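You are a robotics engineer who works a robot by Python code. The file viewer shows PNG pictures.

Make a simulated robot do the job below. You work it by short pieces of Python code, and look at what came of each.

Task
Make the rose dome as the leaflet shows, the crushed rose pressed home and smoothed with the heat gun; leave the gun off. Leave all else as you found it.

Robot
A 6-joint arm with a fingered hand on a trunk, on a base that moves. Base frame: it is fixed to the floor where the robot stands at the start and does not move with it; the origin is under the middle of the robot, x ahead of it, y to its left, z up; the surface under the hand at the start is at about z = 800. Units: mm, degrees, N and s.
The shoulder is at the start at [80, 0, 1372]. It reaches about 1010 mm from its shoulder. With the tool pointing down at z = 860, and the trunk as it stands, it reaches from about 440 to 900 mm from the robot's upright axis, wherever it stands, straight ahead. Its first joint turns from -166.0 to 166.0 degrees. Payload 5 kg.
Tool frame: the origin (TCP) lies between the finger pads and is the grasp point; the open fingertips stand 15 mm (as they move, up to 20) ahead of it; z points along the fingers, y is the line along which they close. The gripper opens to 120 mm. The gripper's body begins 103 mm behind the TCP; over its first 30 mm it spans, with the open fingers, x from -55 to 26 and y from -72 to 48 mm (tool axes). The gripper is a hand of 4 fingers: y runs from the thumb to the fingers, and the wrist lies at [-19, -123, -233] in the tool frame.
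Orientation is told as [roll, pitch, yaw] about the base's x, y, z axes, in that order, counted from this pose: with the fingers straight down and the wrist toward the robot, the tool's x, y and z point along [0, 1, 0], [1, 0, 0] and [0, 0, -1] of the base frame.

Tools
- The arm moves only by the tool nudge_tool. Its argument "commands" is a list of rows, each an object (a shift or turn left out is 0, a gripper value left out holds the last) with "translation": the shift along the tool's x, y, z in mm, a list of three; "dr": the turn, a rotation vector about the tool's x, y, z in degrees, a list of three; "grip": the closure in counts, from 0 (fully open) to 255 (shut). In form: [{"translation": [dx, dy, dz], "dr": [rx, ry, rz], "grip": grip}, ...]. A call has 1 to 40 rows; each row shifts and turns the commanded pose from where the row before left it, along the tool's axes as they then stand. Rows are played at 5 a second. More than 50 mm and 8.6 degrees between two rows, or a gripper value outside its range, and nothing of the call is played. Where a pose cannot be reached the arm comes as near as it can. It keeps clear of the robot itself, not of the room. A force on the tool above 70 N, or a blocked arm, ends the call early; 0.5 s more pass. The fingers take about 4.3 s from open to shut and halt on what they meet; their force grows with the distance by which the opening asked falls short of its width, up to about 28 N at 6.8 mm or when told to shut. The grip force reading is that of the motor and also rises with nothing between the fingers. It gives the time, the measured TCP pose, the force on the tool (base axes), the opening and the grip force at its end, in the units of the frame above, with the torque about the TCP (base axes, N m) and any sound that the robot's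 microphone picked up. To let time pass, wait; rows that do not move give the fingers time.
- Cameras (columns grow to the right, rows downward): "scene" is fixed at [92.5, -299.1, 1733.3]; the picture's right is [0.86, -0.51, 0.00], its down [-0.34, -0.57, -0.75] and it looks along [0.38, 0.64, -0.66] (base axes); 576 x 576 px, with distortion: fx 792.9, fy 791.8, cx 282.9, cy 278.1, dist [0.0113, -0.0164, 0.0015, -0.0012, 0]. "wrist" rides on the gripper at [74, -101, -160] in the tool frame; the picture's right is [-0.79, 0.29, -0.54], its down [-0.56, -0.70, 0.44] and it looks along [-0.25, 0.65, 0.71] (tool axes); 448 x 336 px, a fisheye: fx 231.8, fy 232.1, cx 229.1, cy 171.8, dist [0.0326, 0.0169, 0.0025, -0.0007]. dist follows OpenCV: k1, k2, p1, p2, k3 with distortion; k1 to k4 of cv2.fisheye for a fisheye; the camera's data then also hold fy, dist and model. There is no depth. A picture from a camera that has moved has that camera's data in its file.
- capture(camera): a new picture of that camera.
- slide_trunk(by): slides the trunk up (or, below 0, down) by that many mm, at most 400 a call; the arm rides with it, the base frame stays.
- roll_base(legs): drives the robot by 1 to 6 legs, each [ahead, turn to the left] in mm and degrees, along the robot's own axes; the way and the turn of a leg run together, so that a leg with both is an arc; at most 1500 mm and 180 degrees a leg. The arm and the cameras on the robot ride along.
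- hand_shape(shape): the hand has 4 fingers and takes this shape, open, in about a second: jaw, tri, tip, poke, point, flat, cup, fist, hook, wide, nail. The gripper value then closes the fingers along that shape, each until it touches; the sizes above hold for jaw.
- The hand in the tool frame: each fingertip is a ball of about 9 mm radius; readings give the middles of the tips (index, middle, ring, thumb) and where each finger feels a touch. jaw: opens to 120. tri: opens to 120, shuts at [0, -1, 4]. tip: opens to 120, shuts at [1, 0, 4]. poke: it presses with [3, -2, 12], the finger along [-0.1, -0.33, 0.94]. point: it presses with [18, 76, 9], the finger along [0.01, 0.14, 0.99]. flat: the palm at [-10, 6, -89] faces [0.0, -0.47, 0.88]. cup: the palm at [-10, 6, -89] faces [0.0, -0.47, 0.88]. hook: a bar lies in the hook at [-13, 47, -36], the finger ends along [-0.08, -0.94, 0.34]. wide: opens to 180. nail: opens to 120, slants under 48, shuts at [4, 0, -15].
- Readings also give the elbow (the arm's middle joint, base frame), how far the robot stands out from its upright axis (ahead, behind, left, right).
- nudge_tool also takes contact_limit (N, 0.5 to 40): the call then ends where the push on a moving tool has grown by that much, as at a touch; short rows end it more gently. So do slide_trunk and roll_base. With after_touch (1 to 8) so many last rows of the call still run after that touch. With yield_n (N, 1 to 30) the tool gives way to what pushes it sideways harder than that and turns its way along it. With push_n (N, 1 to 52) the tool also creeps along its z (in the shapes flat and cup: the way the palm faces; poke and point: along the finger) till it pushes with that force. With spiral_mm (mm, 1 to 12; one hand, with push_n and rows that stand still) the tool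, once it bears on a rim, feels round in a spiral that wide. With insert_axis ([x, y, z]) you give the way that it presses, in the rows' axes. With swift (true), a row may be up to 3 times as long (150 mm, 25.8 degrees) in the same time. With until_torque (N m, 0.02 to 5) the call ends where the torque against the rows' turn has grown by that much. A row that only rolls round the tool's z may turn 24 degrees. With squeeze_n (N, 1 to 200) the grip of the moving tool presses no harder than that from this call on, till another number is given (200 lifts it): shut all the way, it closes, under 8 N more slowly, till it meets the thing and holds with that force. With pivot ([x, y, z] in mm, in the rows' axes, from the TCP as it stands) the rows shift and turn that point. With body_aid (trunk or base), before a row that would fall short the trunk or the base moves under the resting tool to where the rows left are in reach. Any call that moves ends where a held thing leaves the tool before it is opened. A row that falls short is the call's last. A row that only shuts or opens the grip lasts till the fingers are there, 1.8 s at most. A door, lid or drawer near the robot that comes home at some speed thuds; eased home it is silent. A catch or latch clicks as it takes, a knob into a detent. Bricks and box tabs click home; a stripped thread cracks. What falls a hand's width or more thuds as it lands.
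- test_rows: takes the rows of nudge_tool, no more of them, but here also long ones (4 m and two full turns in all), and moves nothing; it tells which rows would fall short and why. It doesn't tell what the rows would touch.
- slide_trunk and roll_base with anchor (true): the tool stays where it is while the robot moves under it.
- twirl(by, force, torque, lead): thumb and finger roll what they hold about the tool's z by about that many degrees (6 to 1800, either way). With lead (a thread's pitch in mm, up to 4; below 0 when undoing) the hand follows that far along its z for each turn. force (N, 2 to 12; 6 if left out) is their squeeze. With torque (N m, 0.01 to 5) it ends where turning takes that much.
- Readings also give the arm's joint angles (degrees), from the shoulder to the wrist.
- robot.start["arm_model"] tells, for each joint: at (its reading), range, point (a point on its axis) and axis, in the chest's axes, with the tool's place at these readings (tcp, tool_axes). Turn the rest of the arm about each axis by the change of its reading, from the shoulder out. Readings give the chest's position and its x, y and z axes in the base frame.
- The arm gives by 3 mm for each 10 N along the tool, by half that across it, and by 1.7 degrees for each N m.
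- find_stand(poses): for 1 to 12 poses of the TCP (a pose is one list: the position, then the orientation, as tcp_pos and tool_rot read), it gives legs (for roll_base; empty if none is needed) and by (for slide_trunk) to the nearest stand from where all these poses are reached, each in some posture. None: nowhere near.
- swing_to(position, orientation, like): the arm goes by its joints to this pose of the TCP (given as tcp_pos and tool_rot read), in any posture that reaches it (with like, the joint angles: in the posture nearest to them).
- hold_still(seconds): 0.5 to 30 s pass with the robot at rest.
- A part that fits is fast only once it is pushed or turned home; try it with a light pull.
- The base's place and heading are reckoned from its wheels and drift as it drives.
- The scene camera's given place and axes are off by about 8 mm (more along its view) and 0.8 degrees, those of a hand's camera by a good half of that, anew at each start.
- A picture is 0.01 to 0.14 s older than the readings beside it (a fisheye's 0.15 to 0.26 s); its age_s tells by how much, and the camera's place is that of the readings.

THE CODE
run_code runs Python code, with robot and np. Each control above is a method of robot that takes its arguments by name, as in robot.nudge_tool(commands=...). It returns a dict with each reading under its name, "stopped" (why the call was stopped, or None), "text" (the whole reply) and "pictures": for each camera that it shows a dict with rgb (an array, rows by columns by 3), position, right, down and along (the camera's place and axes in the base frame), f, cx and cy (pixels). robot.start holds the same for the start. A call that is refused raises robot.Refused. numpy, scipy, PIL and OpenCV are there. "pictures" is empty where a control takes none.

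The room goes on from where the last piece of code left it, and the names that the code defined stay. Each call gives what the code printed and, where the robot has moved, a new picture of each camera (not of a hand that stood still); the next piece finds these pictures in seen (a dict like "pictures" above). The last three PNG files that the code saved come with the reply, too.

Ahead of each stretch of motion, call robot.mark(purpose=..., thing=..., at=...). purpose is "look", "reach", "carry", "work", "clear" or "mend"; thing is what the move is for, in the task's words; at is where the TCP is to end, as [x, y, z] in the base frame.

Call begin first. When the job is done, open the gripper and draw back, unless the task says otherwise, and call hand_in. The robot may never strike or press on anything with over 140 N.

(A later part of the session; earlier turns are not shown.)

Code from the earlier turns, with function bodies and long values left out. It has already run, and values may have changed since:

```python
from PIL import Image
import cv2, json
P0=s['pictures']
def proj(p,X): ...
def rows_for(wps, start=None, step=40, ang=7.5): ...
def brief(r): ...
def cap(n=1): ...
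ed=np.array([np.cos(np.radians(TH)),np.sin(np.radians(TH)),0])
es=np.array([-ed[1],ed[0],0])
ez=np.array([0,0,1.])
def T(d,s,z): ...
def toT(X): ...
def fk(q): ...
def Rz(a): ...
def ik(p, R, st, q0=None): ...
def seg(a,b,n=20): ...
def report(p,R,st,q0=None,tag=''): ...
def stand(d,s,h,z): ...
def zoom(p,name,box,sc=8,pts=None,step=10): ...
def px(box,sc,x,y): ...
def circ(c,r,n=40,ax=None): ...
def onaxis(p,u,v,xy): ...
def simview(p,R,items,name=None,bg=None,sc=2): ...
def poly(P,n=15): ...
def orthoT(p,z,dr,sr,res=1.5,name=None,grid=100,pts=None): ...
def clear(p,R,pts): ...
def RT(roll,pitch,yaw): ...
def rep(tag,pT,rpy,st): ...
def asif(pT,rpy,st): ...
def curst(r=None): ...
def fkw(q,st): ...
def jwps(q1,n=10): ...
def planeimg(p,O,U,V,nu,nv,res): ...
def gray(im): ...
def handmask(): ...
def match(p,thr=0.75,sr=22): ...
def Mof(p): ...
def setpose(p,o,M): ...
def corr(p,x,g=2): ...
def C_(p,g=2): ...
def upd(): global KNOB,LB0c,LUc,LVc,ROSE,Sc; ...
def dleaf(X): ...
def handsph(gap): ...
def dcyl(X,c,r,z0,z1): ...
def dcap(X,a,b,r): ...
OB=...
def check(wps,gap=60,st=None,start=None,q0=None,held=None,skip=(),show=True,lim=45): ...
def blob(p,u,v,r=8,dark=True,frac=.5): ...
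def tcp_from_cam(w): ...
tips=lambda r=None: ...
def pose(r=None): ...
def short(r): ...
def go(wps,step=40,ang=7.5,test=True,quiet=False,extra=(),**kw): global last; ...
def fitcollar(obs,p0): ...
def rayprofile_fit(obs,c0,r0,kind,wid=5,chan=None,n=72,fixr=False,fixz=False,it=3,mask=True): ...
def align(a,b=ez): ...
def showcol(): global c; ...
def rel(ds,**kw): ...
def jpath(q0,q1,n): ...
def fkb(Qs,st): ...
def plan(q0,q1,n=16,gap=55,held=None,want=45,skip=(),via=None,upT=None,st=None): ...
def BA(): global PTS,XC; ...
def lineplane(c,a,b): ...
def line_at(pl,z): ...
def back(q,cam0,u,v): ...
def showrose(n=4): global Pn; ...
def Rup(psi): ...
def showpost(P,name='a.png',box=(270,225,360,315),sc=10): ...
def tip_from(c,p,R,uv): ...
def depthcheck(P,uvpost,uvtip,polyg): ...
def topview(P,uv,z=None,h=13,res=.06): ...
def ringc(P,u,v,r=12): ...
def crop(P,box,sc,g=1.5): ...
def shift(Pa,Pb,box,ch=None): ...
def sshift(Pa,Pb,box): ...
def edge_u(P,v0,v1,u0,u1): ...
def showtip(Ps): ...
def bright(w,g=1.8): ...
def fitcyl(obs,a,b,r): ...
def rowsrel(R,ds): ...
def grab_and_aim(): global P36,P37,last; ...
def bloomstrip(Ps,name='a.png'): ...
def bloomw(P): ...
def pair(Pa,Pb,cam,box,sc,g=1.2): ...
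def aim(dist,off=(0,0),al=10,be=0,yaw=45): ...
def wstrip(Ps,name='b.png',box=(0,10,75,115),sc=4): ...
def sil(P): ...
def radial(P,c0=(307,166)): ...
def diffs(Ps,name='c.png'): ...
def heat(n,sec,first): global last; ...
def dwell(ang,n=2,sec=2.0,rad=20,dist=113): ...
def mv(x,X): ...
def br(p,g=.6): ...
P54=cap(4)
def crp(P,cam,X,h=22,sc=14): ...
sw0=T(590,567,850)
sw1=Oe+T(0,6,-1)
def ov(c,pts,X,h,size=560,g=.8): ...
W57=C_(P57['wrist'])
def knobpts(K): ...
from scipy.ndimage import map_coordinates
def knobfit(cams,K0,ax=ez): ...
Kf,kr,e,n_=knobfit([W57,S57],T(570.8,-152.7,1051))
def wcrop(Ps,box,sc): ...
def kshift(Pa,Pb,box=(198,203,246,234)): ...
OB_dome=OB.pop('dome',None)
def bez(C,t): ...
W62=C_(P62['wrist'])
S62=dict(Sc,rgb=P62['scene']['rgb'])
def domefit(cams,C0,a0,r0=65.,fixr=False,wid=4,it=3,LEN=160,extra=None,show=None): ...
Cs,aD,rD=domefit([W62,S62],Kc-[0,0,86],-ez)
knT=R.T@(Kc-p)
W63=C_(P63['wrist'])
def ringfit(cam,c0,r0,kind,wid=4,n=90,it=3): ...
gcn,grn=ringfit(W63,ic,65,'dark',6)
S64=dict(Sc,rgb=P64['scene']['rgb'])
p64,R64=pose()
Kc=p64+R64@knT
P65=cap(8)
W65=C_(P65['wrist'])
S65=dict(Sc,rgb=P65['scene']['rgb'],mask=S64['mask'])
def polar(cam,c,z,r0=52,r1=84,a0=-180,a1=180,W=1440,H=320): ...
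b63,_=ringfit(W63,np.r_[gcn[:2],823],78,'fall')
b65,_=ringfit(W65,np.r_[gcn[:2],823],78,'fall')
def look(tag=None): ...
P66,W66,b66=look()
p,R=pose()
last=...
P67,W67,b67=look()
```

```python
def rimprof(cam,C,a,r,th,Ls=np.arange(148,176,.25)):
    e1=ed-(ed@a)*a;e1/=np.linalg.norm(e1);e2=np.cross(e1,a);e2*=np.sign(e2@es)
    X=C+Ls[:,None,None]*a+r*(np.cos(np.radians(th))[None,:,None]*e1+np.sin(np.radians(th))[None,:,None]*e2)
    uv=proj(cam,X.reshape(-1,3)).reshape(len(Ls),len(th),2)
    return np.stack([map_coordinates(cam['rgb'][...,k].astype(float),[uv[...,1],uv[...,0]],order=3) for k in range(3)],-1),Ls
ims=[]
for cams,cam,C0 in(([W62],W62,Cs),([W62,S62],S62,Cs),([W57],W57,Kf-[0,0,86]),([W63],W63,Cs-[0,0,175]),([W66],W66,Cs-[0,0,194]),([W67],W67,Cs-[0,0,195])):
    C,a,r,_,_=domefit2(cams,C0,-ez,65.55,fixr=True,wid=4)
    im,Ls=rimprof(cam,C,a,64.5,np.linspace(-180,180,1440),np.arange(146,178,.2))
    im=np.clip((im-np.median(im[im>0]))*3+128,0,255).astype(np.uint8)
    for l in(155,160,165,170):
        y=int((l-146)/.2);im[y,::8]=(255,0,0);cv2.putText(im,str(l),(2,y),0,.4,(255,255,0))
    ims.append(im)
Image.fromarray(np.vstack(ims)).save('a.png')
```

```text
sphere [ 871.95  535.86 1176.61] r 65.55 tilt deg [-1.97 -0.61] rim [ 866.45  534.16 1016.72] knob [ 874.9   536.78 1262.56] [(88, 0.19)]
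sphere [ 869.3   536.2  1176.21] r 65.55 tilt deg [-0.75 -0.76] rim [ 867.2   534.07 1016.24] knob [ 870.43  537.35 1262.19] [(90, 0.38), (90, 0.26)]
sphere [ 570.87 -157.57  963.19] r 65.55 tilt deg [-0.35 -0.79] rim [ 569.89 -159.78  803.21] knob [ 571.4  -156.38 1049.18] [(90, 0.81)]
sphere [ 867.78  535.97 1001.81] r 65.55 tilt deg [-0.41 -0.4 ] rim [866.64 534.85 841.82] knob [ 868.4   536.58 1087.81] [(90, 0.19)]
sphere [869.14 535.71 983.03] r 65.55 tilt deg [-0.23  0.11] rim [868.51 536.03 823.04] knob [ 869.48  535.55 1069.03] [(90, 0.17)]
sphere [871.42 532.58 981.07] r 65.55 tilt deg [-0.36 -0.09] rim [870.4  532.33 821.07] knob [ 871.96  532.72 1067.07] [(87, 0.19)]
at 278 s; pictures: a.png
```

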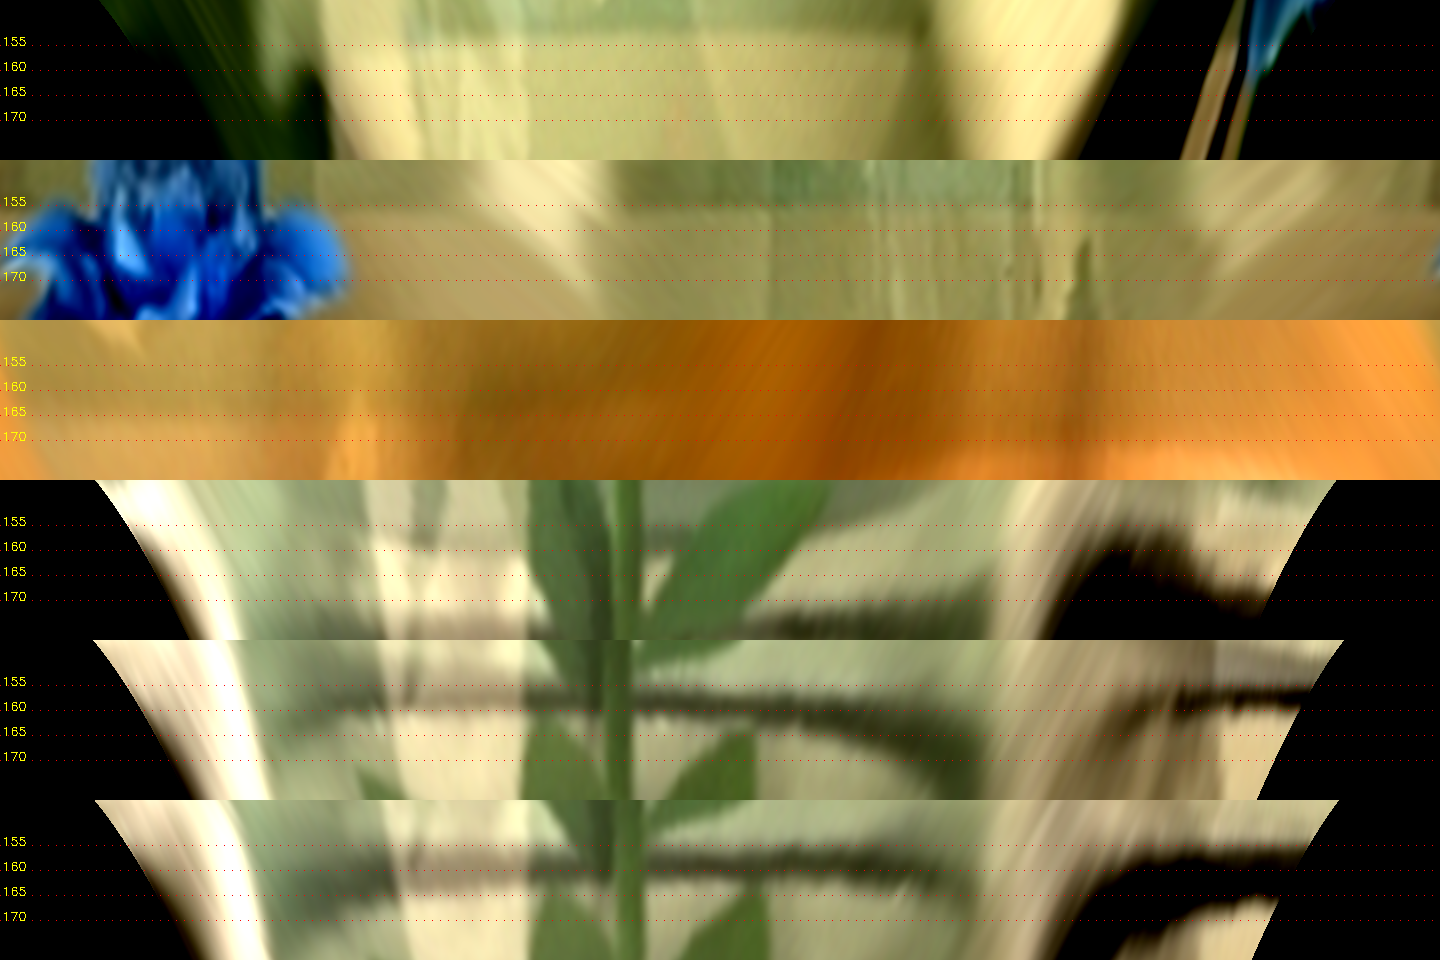

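```python
ZB=824.5;LD=156.3
def look():
    P=cap(8);W=C_(P['wrist']);p,R=pose()
    b,_=ringfit(W,T(869,534.3,ZB),78.2,'fall');Kc=p+R@knT
    C,a,r,UV,who=domefit2([W],Kc-[0,0,86],-ez,65.55,fixr=True,wid=4,LEN=LD)
    off=C+a*LD-b
    print('rim - base',toT(off),'force T',toT(last.get('mean force',last['force'])))
    return P,W,b,off
p,R=pose()
last=robot.nudge_tool(commands=rowsrel(R,[T(-.3,.5,1.3),T(-.4,.5,.9),T(-.3,.4,.4)])+[{},{},{}]);short(last)
P68,W68,b68,off=look()
b67,_=ringfit(W67,T(869,534.3,ZB),78.2,'fall')
Image.fromarray(np.vstack([polar(W67,b67,ZB),polar(W68,b68,ZB)])).save('a.png')
```

```text
time_s: 279.0 | tcp_pos: [732.1, 718.1, 1067.5] | tool_rot: [-59.7, -0.8, 50.7] | force: [-0.8, -0.3, -5.4] | mean force: [0.19, -0.39, -5.43] | wrist_torque: [0.0, 0.01, 0.0] | finger_gap: 18.7 | grip_force: 22.5 | fingertips: [[2.4, 17.8, 4.9], [-10.4, -3.1, -70.1], [-33.0, -4.8, -76.7], [0.9, -23.6, 2.9]] | touch: [[2.0, 11.6, 5.3], -, -, [1.0, -17.4, 3.0]] | joint angles: [-2.5, 31.0, 0.0, 79.4, -44.7, -59.3, -24.3]
  T [ 872.83  536.62 1067.65] [-59.82  -0.74  37.83]
fall [868.36 533.65 824.5 ] r 78.04 58 med 0.30
sphere [869.32 533.97 982.06] r 65.55 tilt deg [-0.41 -0.66] rim [868.21 532.18 825.78] knob [ 869.93  534.95 1068.05] [(90, 0.22)]
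rim - base [-0.15 -1.47  1.28] force T [ 0.1  -0.42 -5.43]
fall [869.42 533.92 824.5 ] r 78.12 61 med 0.28
at 279 s; pictures: scene, wrist, a.png
```

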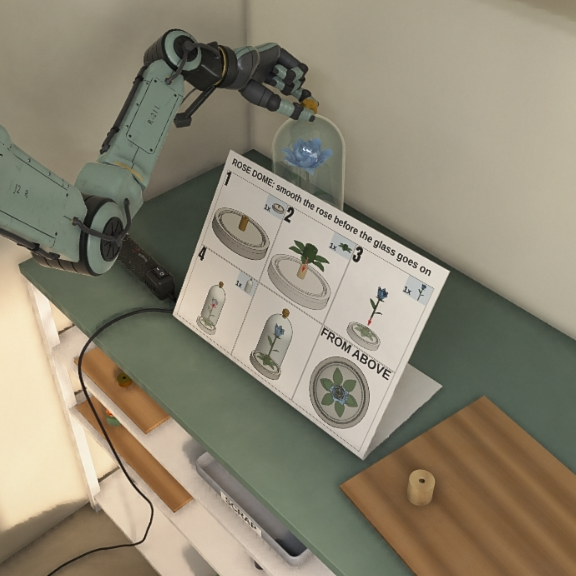

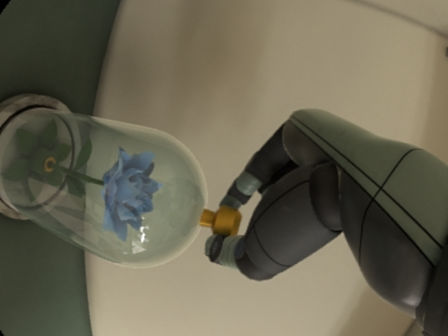

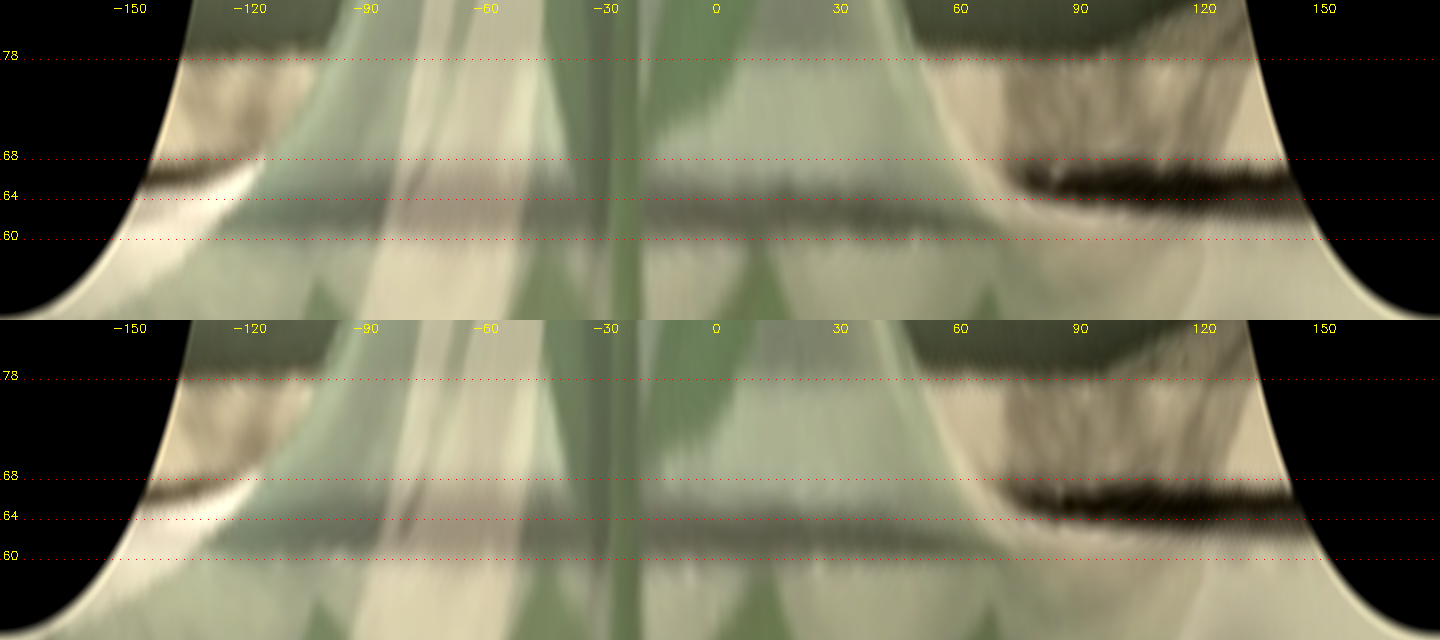

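```python
ims=[polar(W68,b68,ZB)]
for sec in(0.5,0.65):
    last=robot.hold_still(seconds=sec);print(last['time_s'])
    Pq,Wq,bq,off=look();ims.append(polar(Wq,bq,ZB))
Image.fromarray(np.vstack(ims)).save('a.png')
```

```text
279.5
fall [868.96 533.6  824.5 ] r 78.03 58 med 0.21
sphere [869.29 534.   982.14] r 65.55 tilt deg [-0.58 -0.58] rim [867.7  532.41 825.86] knob [ 870.16  534.87 1068.13] [(88, 0.17)]
rim - base [-1.25 -1.19  1.36] force T [-0.1  -0.18 -5.18]
280.2
fall [868.84 533.73 824.5 ] r 78.03 58 med 0.29
sphere [869.34 534.13 982.17] r 65.55 tilt deg [-0.54 -0.44] rim [867.86 532.92 825.88] knob [ 870.16  534.8  1068.17] [(88, 0.19)]
rim - base [-0.98 -0.81  1.38] force T [ 0.25  0.1  -5.36]
at 280 s; pictures: scene, wrist, a.png
```

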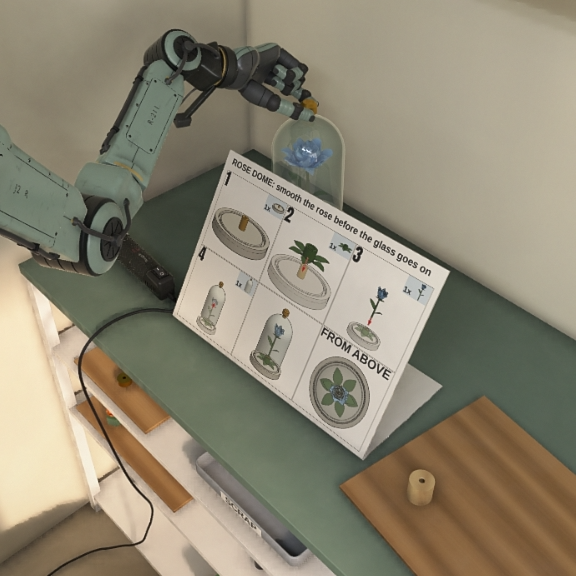

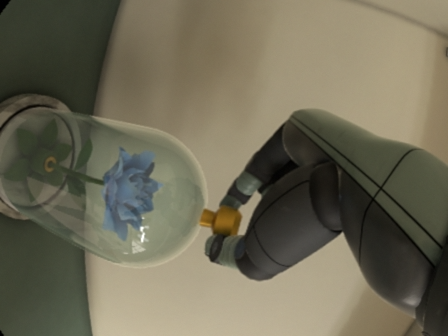

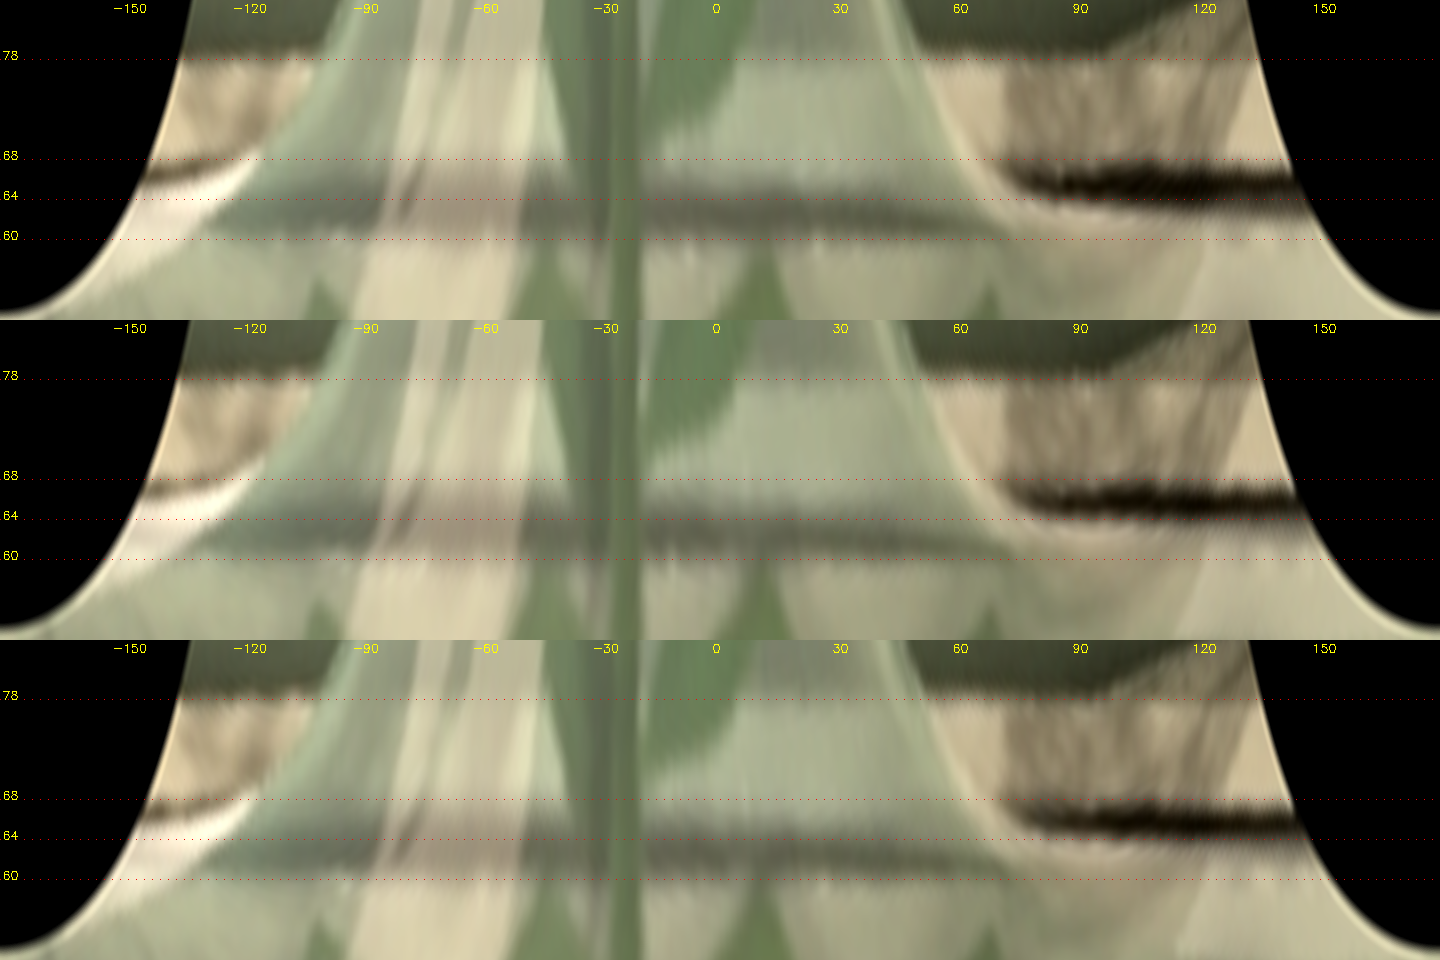

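```python
p,R=pose()
last=robot.nudge_tool(commands=rowsrel(R,[T(0,.6,-.3),[0,0,-.7],[0,0,-1]]+[[0,0,-1.5]]*9),contact_limit=5);short(last)
P69,W69,b69,off=look()
Image.fromarray(np.vstack([polar(Wq,bq,ZB),polar(W69,b69,ZB)])).save('a.png')
zoom(br(W69),'b.png',(0,80,130,240),sc=7,step=20)
```

```text
time_s: 283.1 | tcp_pos: [732.0, 718.7, 1057.8] | tool_rot: [-59.8, -0.7, 50.6] | force: [1.6, 0.1, -1.1] | wrist_torque: [0.05, -0.03, -0.01] | finger_gap: 18.8 | grip_force: 22.3 | fingertips: [[2.4, 17.8, 4.9], [-10.4, -3.1, -70.1], [-33.0, -4.8, -76.7], [-0.1, -24.3, 3.4]] | touch: [[2.2, 11.4, 4.6], -, -, [0.1, -16.7, 2.7]] | joint angles: [-2.6, 30.7, 0.0, 78.0, -45.5, -58.1, -22.8] | stopped in row 12: the force on the tool changed by as much as was asked; the commanded pose now lies on the row's line, as far along as the tool got
  T [ 873.    537.81 1058.01] [-59.75  -0.96  37.78]
fall [869.32 534.92 824.5 ] r 78.12 68 med 0.31
sphere [869.59 535.84 972.97] r 65.55 tilt deg [-0.2  -0.03] rim [869.05 535.77 816.67] knob [ 869.89  535.88 1058.97] [(88, 0.16)]
rim - base [-0.27  0.86 -7.83] force T [ 1.58 -0.26 -1.1 ]
at 283 s; pictures: scene, wrist, a.png, b.png
```

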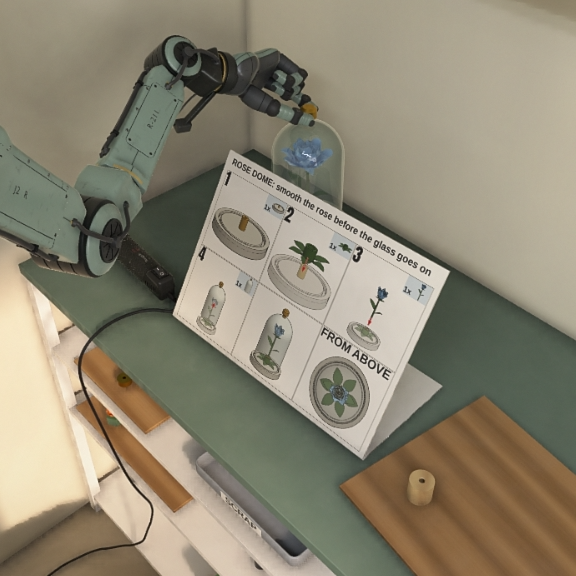

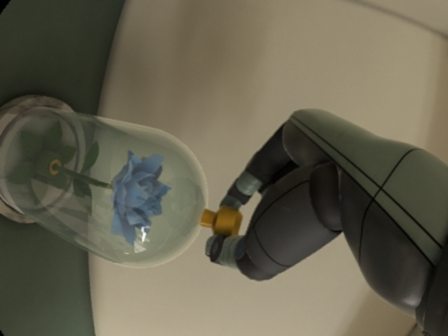

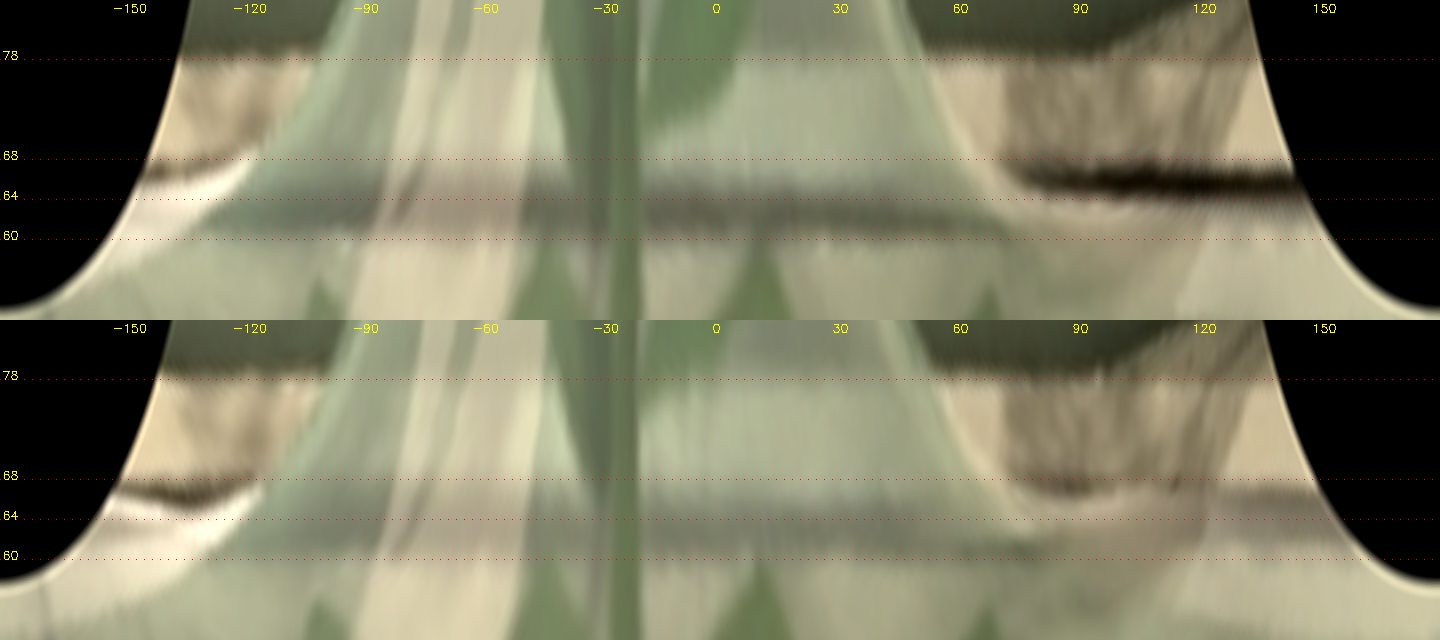

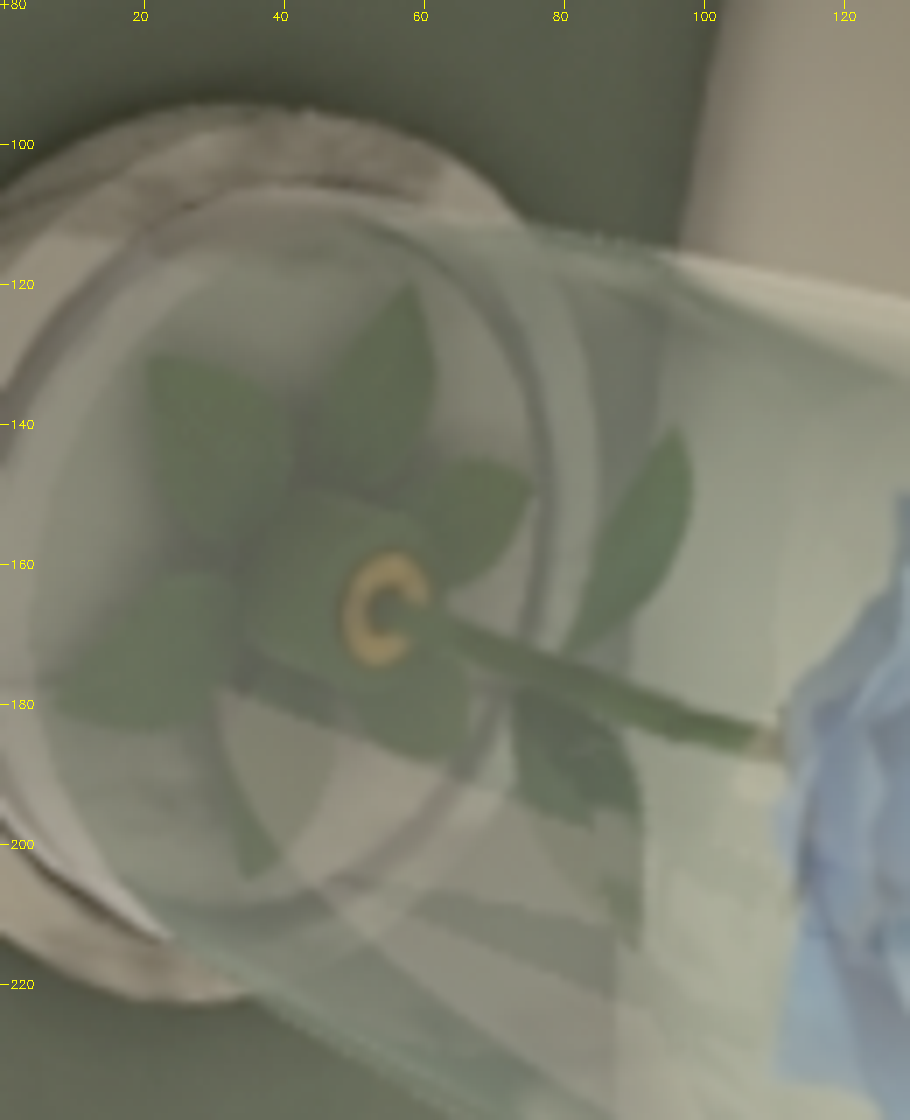

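```python
p,R=pose();KNOB=T(869.7,535.9,1061);OB['dome']=OB_dome
w=[(p-R[:,2]*20,R,90,10),(p-R[:,2]*70,R,40,25),(p-R[:,2]*70+T(-90,40,55),R,0,35)]
check(w,gap=70,lim=70);check(w[-1:],gap=120,start=w[-2][:2],lim=70)
rows=[{'grip':130}]+rows_for(w);t=robot.test_rows(commands=rows)['text'];print(t)
assert t.startswith('every row')
robot.mark(purpose='clear',thing='glass dome',at=w[-1][0].tolist())
last=robot.nudge_tool(commands=rows);short(last)
P70=cap(8);W70=C_(P70['wrist']);S70=dict(Sc,rgb=P70['scene']['rgb'],mask=S64['mask'])
C,a,r,_,_=domefit2([W70,S70],T(869.6,535.8,973),-ez,65.55,fixr=True,wid=4,LEN=LD)
Image.fromarray(P70['wrist']['rgb']).resize((1344,1008),Image.BICUBIC).save('a.png')
Image.fromarray(np.hstack([P0['scene']['rgb'],P70['scene']['rgb']])).resize((1728,864),Image.BICUBIC).save('b.png')
Image.fromarray(np.hstack([np.array(Image.fromarray(P['scene']['rgb']).crop((260,90,355,220)).resize((570,780),Image.BICUBIC)) for P in(P67,P69,P70)])).save('c.png')
```

```text
[ 862.  551. 1068.] q [ -4.  31.  80. -46. -60. -23.] err 0 {'wallB': (55, 'finger'), 'bloom': (51, 'finger'), 'dome': (18, 'thumb')}
[ 835.  585. 1093.] q [ -9.  31.  83. -48. -66. -23.] err 0 {'wallB': (64, 'finger'), 'bloom': (61, 'finger'), 'dome': (25, 'thumb')}
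[ 745.  625. 1148.] q [-18.  29.  98. -51. -80. -27.] err 0 {'wallL': (67, 'fore'), 'dome': (66, 'finger')}
[ 745.  625. 1148.] q [-18.  29.  98. -51. -80. -27.] err 0 {'wallL': (67, 'fore')}
every row is in reach
fingertips at the last pose, as now bent (base frame): [[602.0, 789.0, 1143.0], [544.0, 809.0, 1192.0], [546.0, 804.0, 1215.0], [575.0, 757.0, 1146.0]]
time_s: 287.7 | tcp_pos: [587.7, 776.7, 1148.4] | tool_rot: [-59.8, -0.7, 50.6] | force: [0.4, -0.2, -0.2] | wrist_torque: [0.02, 0.02, -0.01] | finger_gap: 114.5 | grip_force: 0.0 | fingertips: [[-0.1, 69.7, 3.2], [-12.3, -4.6, -54.7], [-33.3, -7.9, -65.9], [-0.3, -69.2, 2.3]] | joint angles: [-17.9, 29.3, 0.0, 96.8, -51.2, -79.9, -26.9]
  T [ 746.19  626.5  1148.31] [-59.86  -0.83  37.7 ]
sphere [867.56 537.02 966.58] r 65.55 tilt deg [ 1.43 -0.84] rim [871.47 534.73 810.34] knob [ 865.41  538.27 1052.54] [(92, 0.81), (55, 1.19)]
at 288 s; pictures: scene, wrist, a.png, b.png, c.png
```

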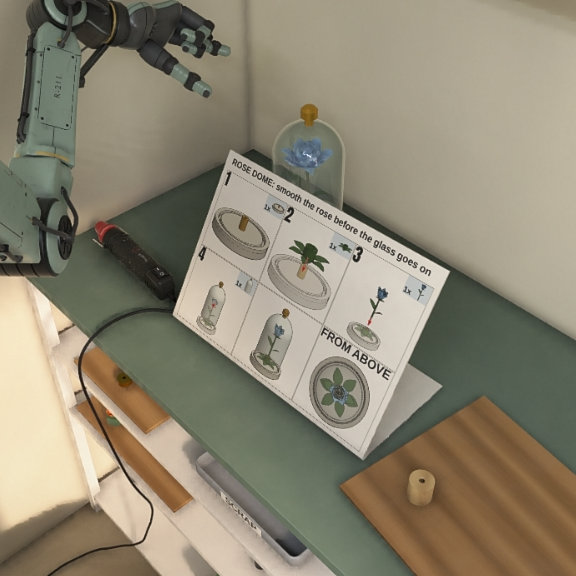

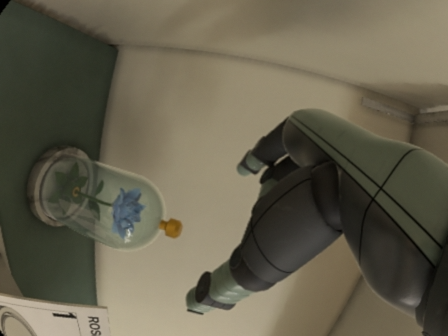

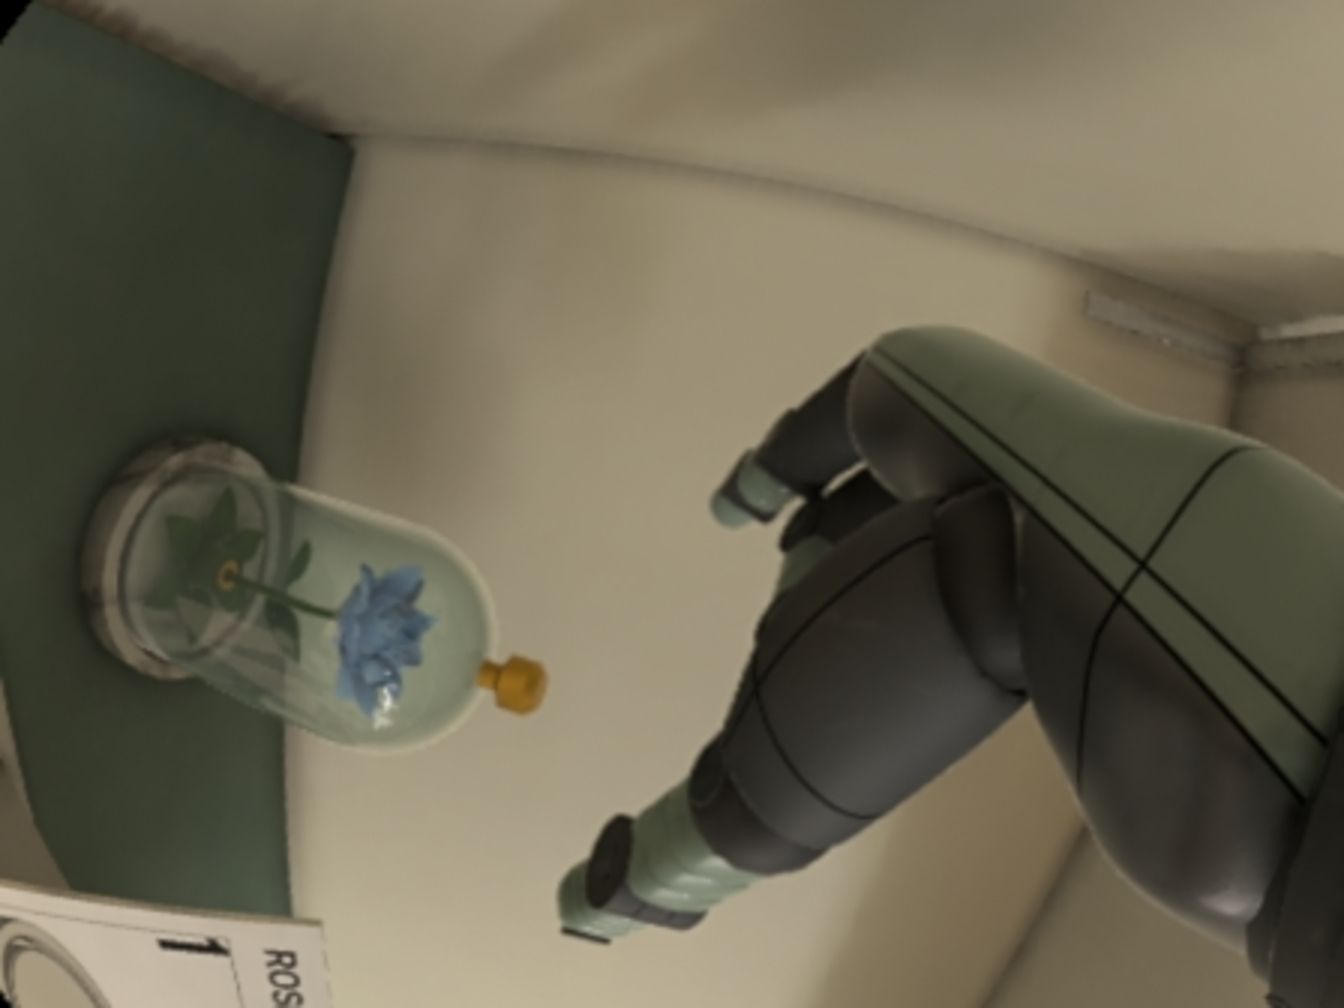

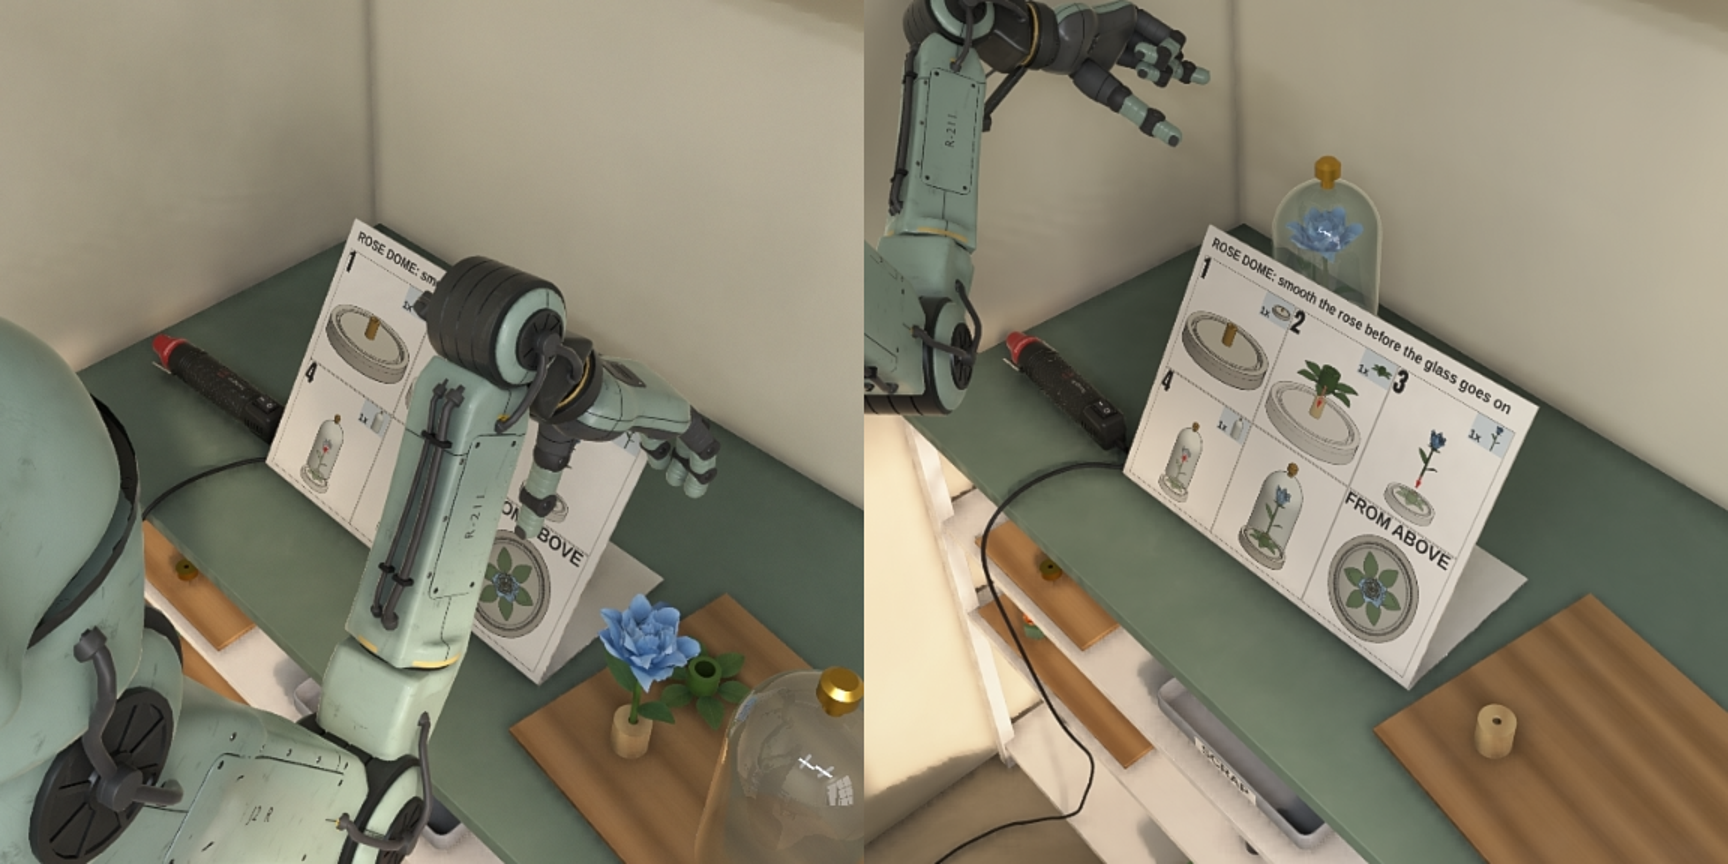

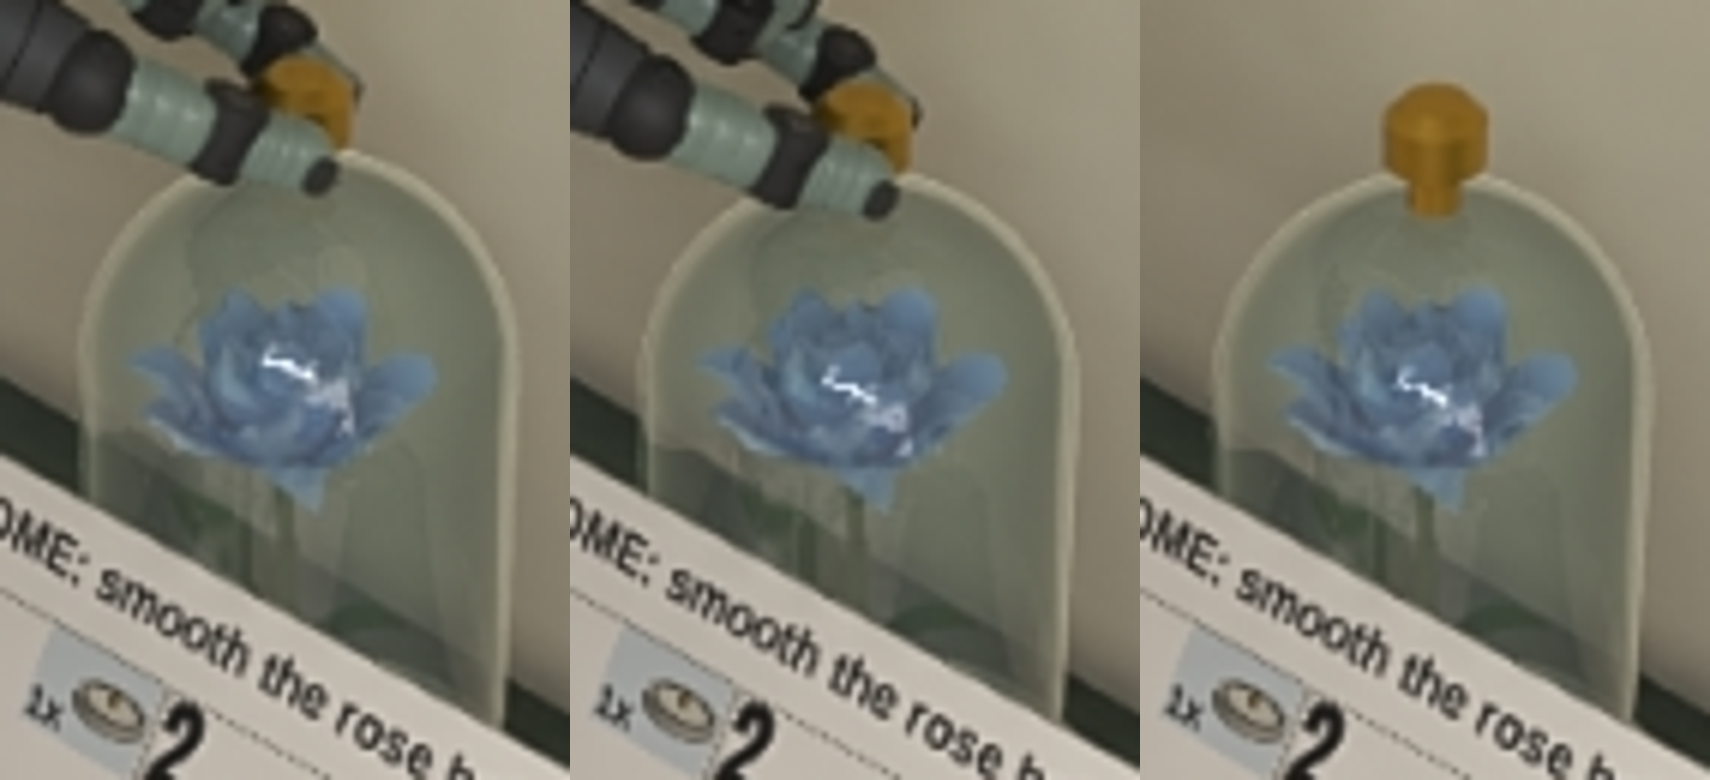

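```python
zoom(br(W70,.7),'a.png',(20,135,190,260),sc=7,step=20)
Image.fromarray(np.hstack([crp(P0,'scene',sw0,16),crp(P54,'scene',sw1,16),crp(P70,'scene',sw1,16)])).save('b.png')
def sh(Pa,Pb,box):
    A=Pa['scene']['rgb'].astype(np.float32).mean(2);B=Pb['scene']['rgb'].astype(np.float32).mean(2);M=np.array([[1,0,box[0]],[0,1,box[1]]],np.float32)
    return cv2.findTransformECC(A[box[1]:box[3],box[0]:box[2]],B,M,cv2.MOTION_TRANSLATION,(3,100,1e-5),None,1)[1][:,2]-box[:2]
print('dome shift on release, px',sh(P69,P70,(322,116,350,146)))
```

```text
dome shift on release, px [0.65 0.22]
at 288 s; pictures: a.png, b.png
```

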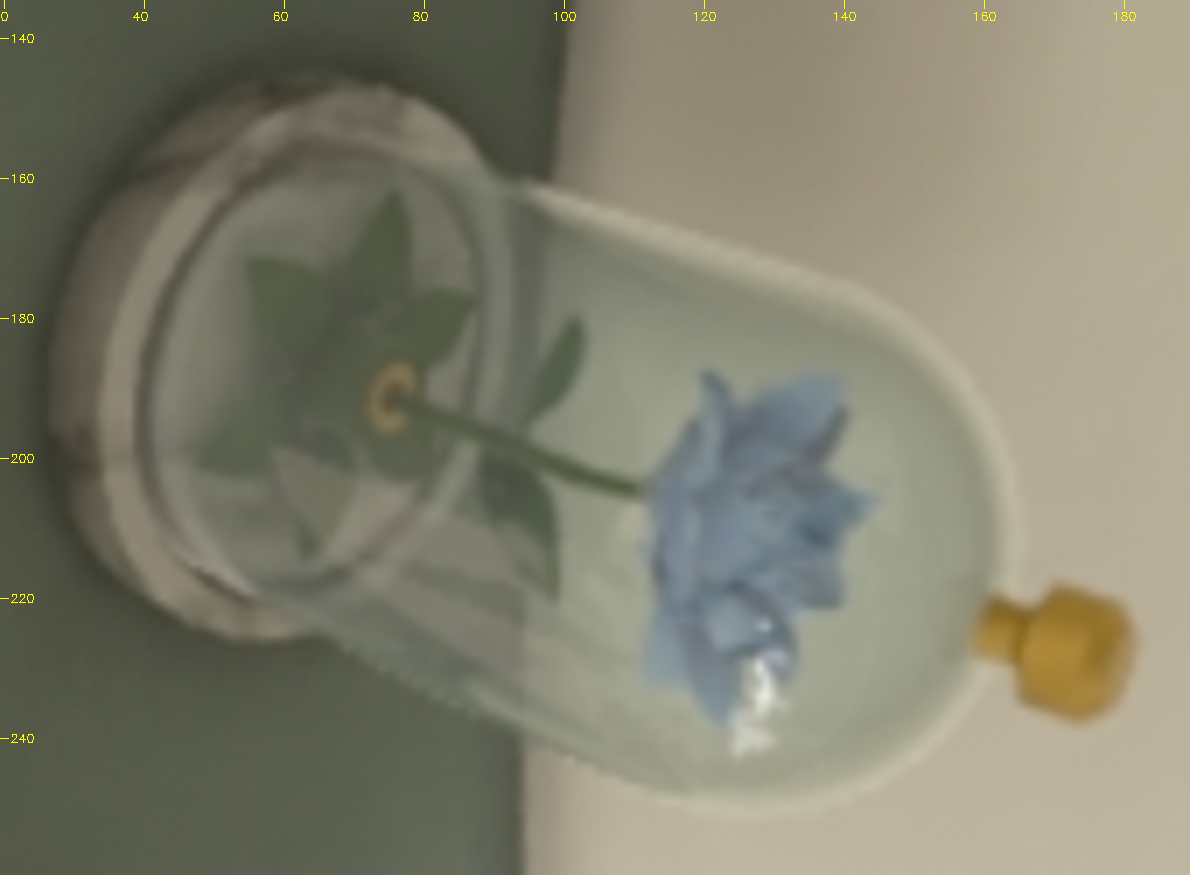

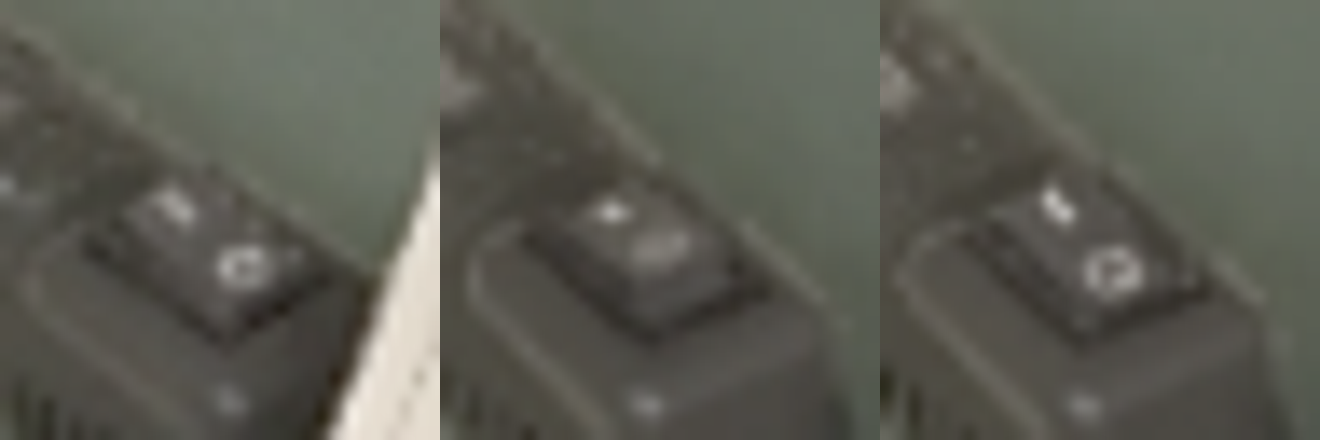

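Request:
hand_in()

```text
Handed in.
```

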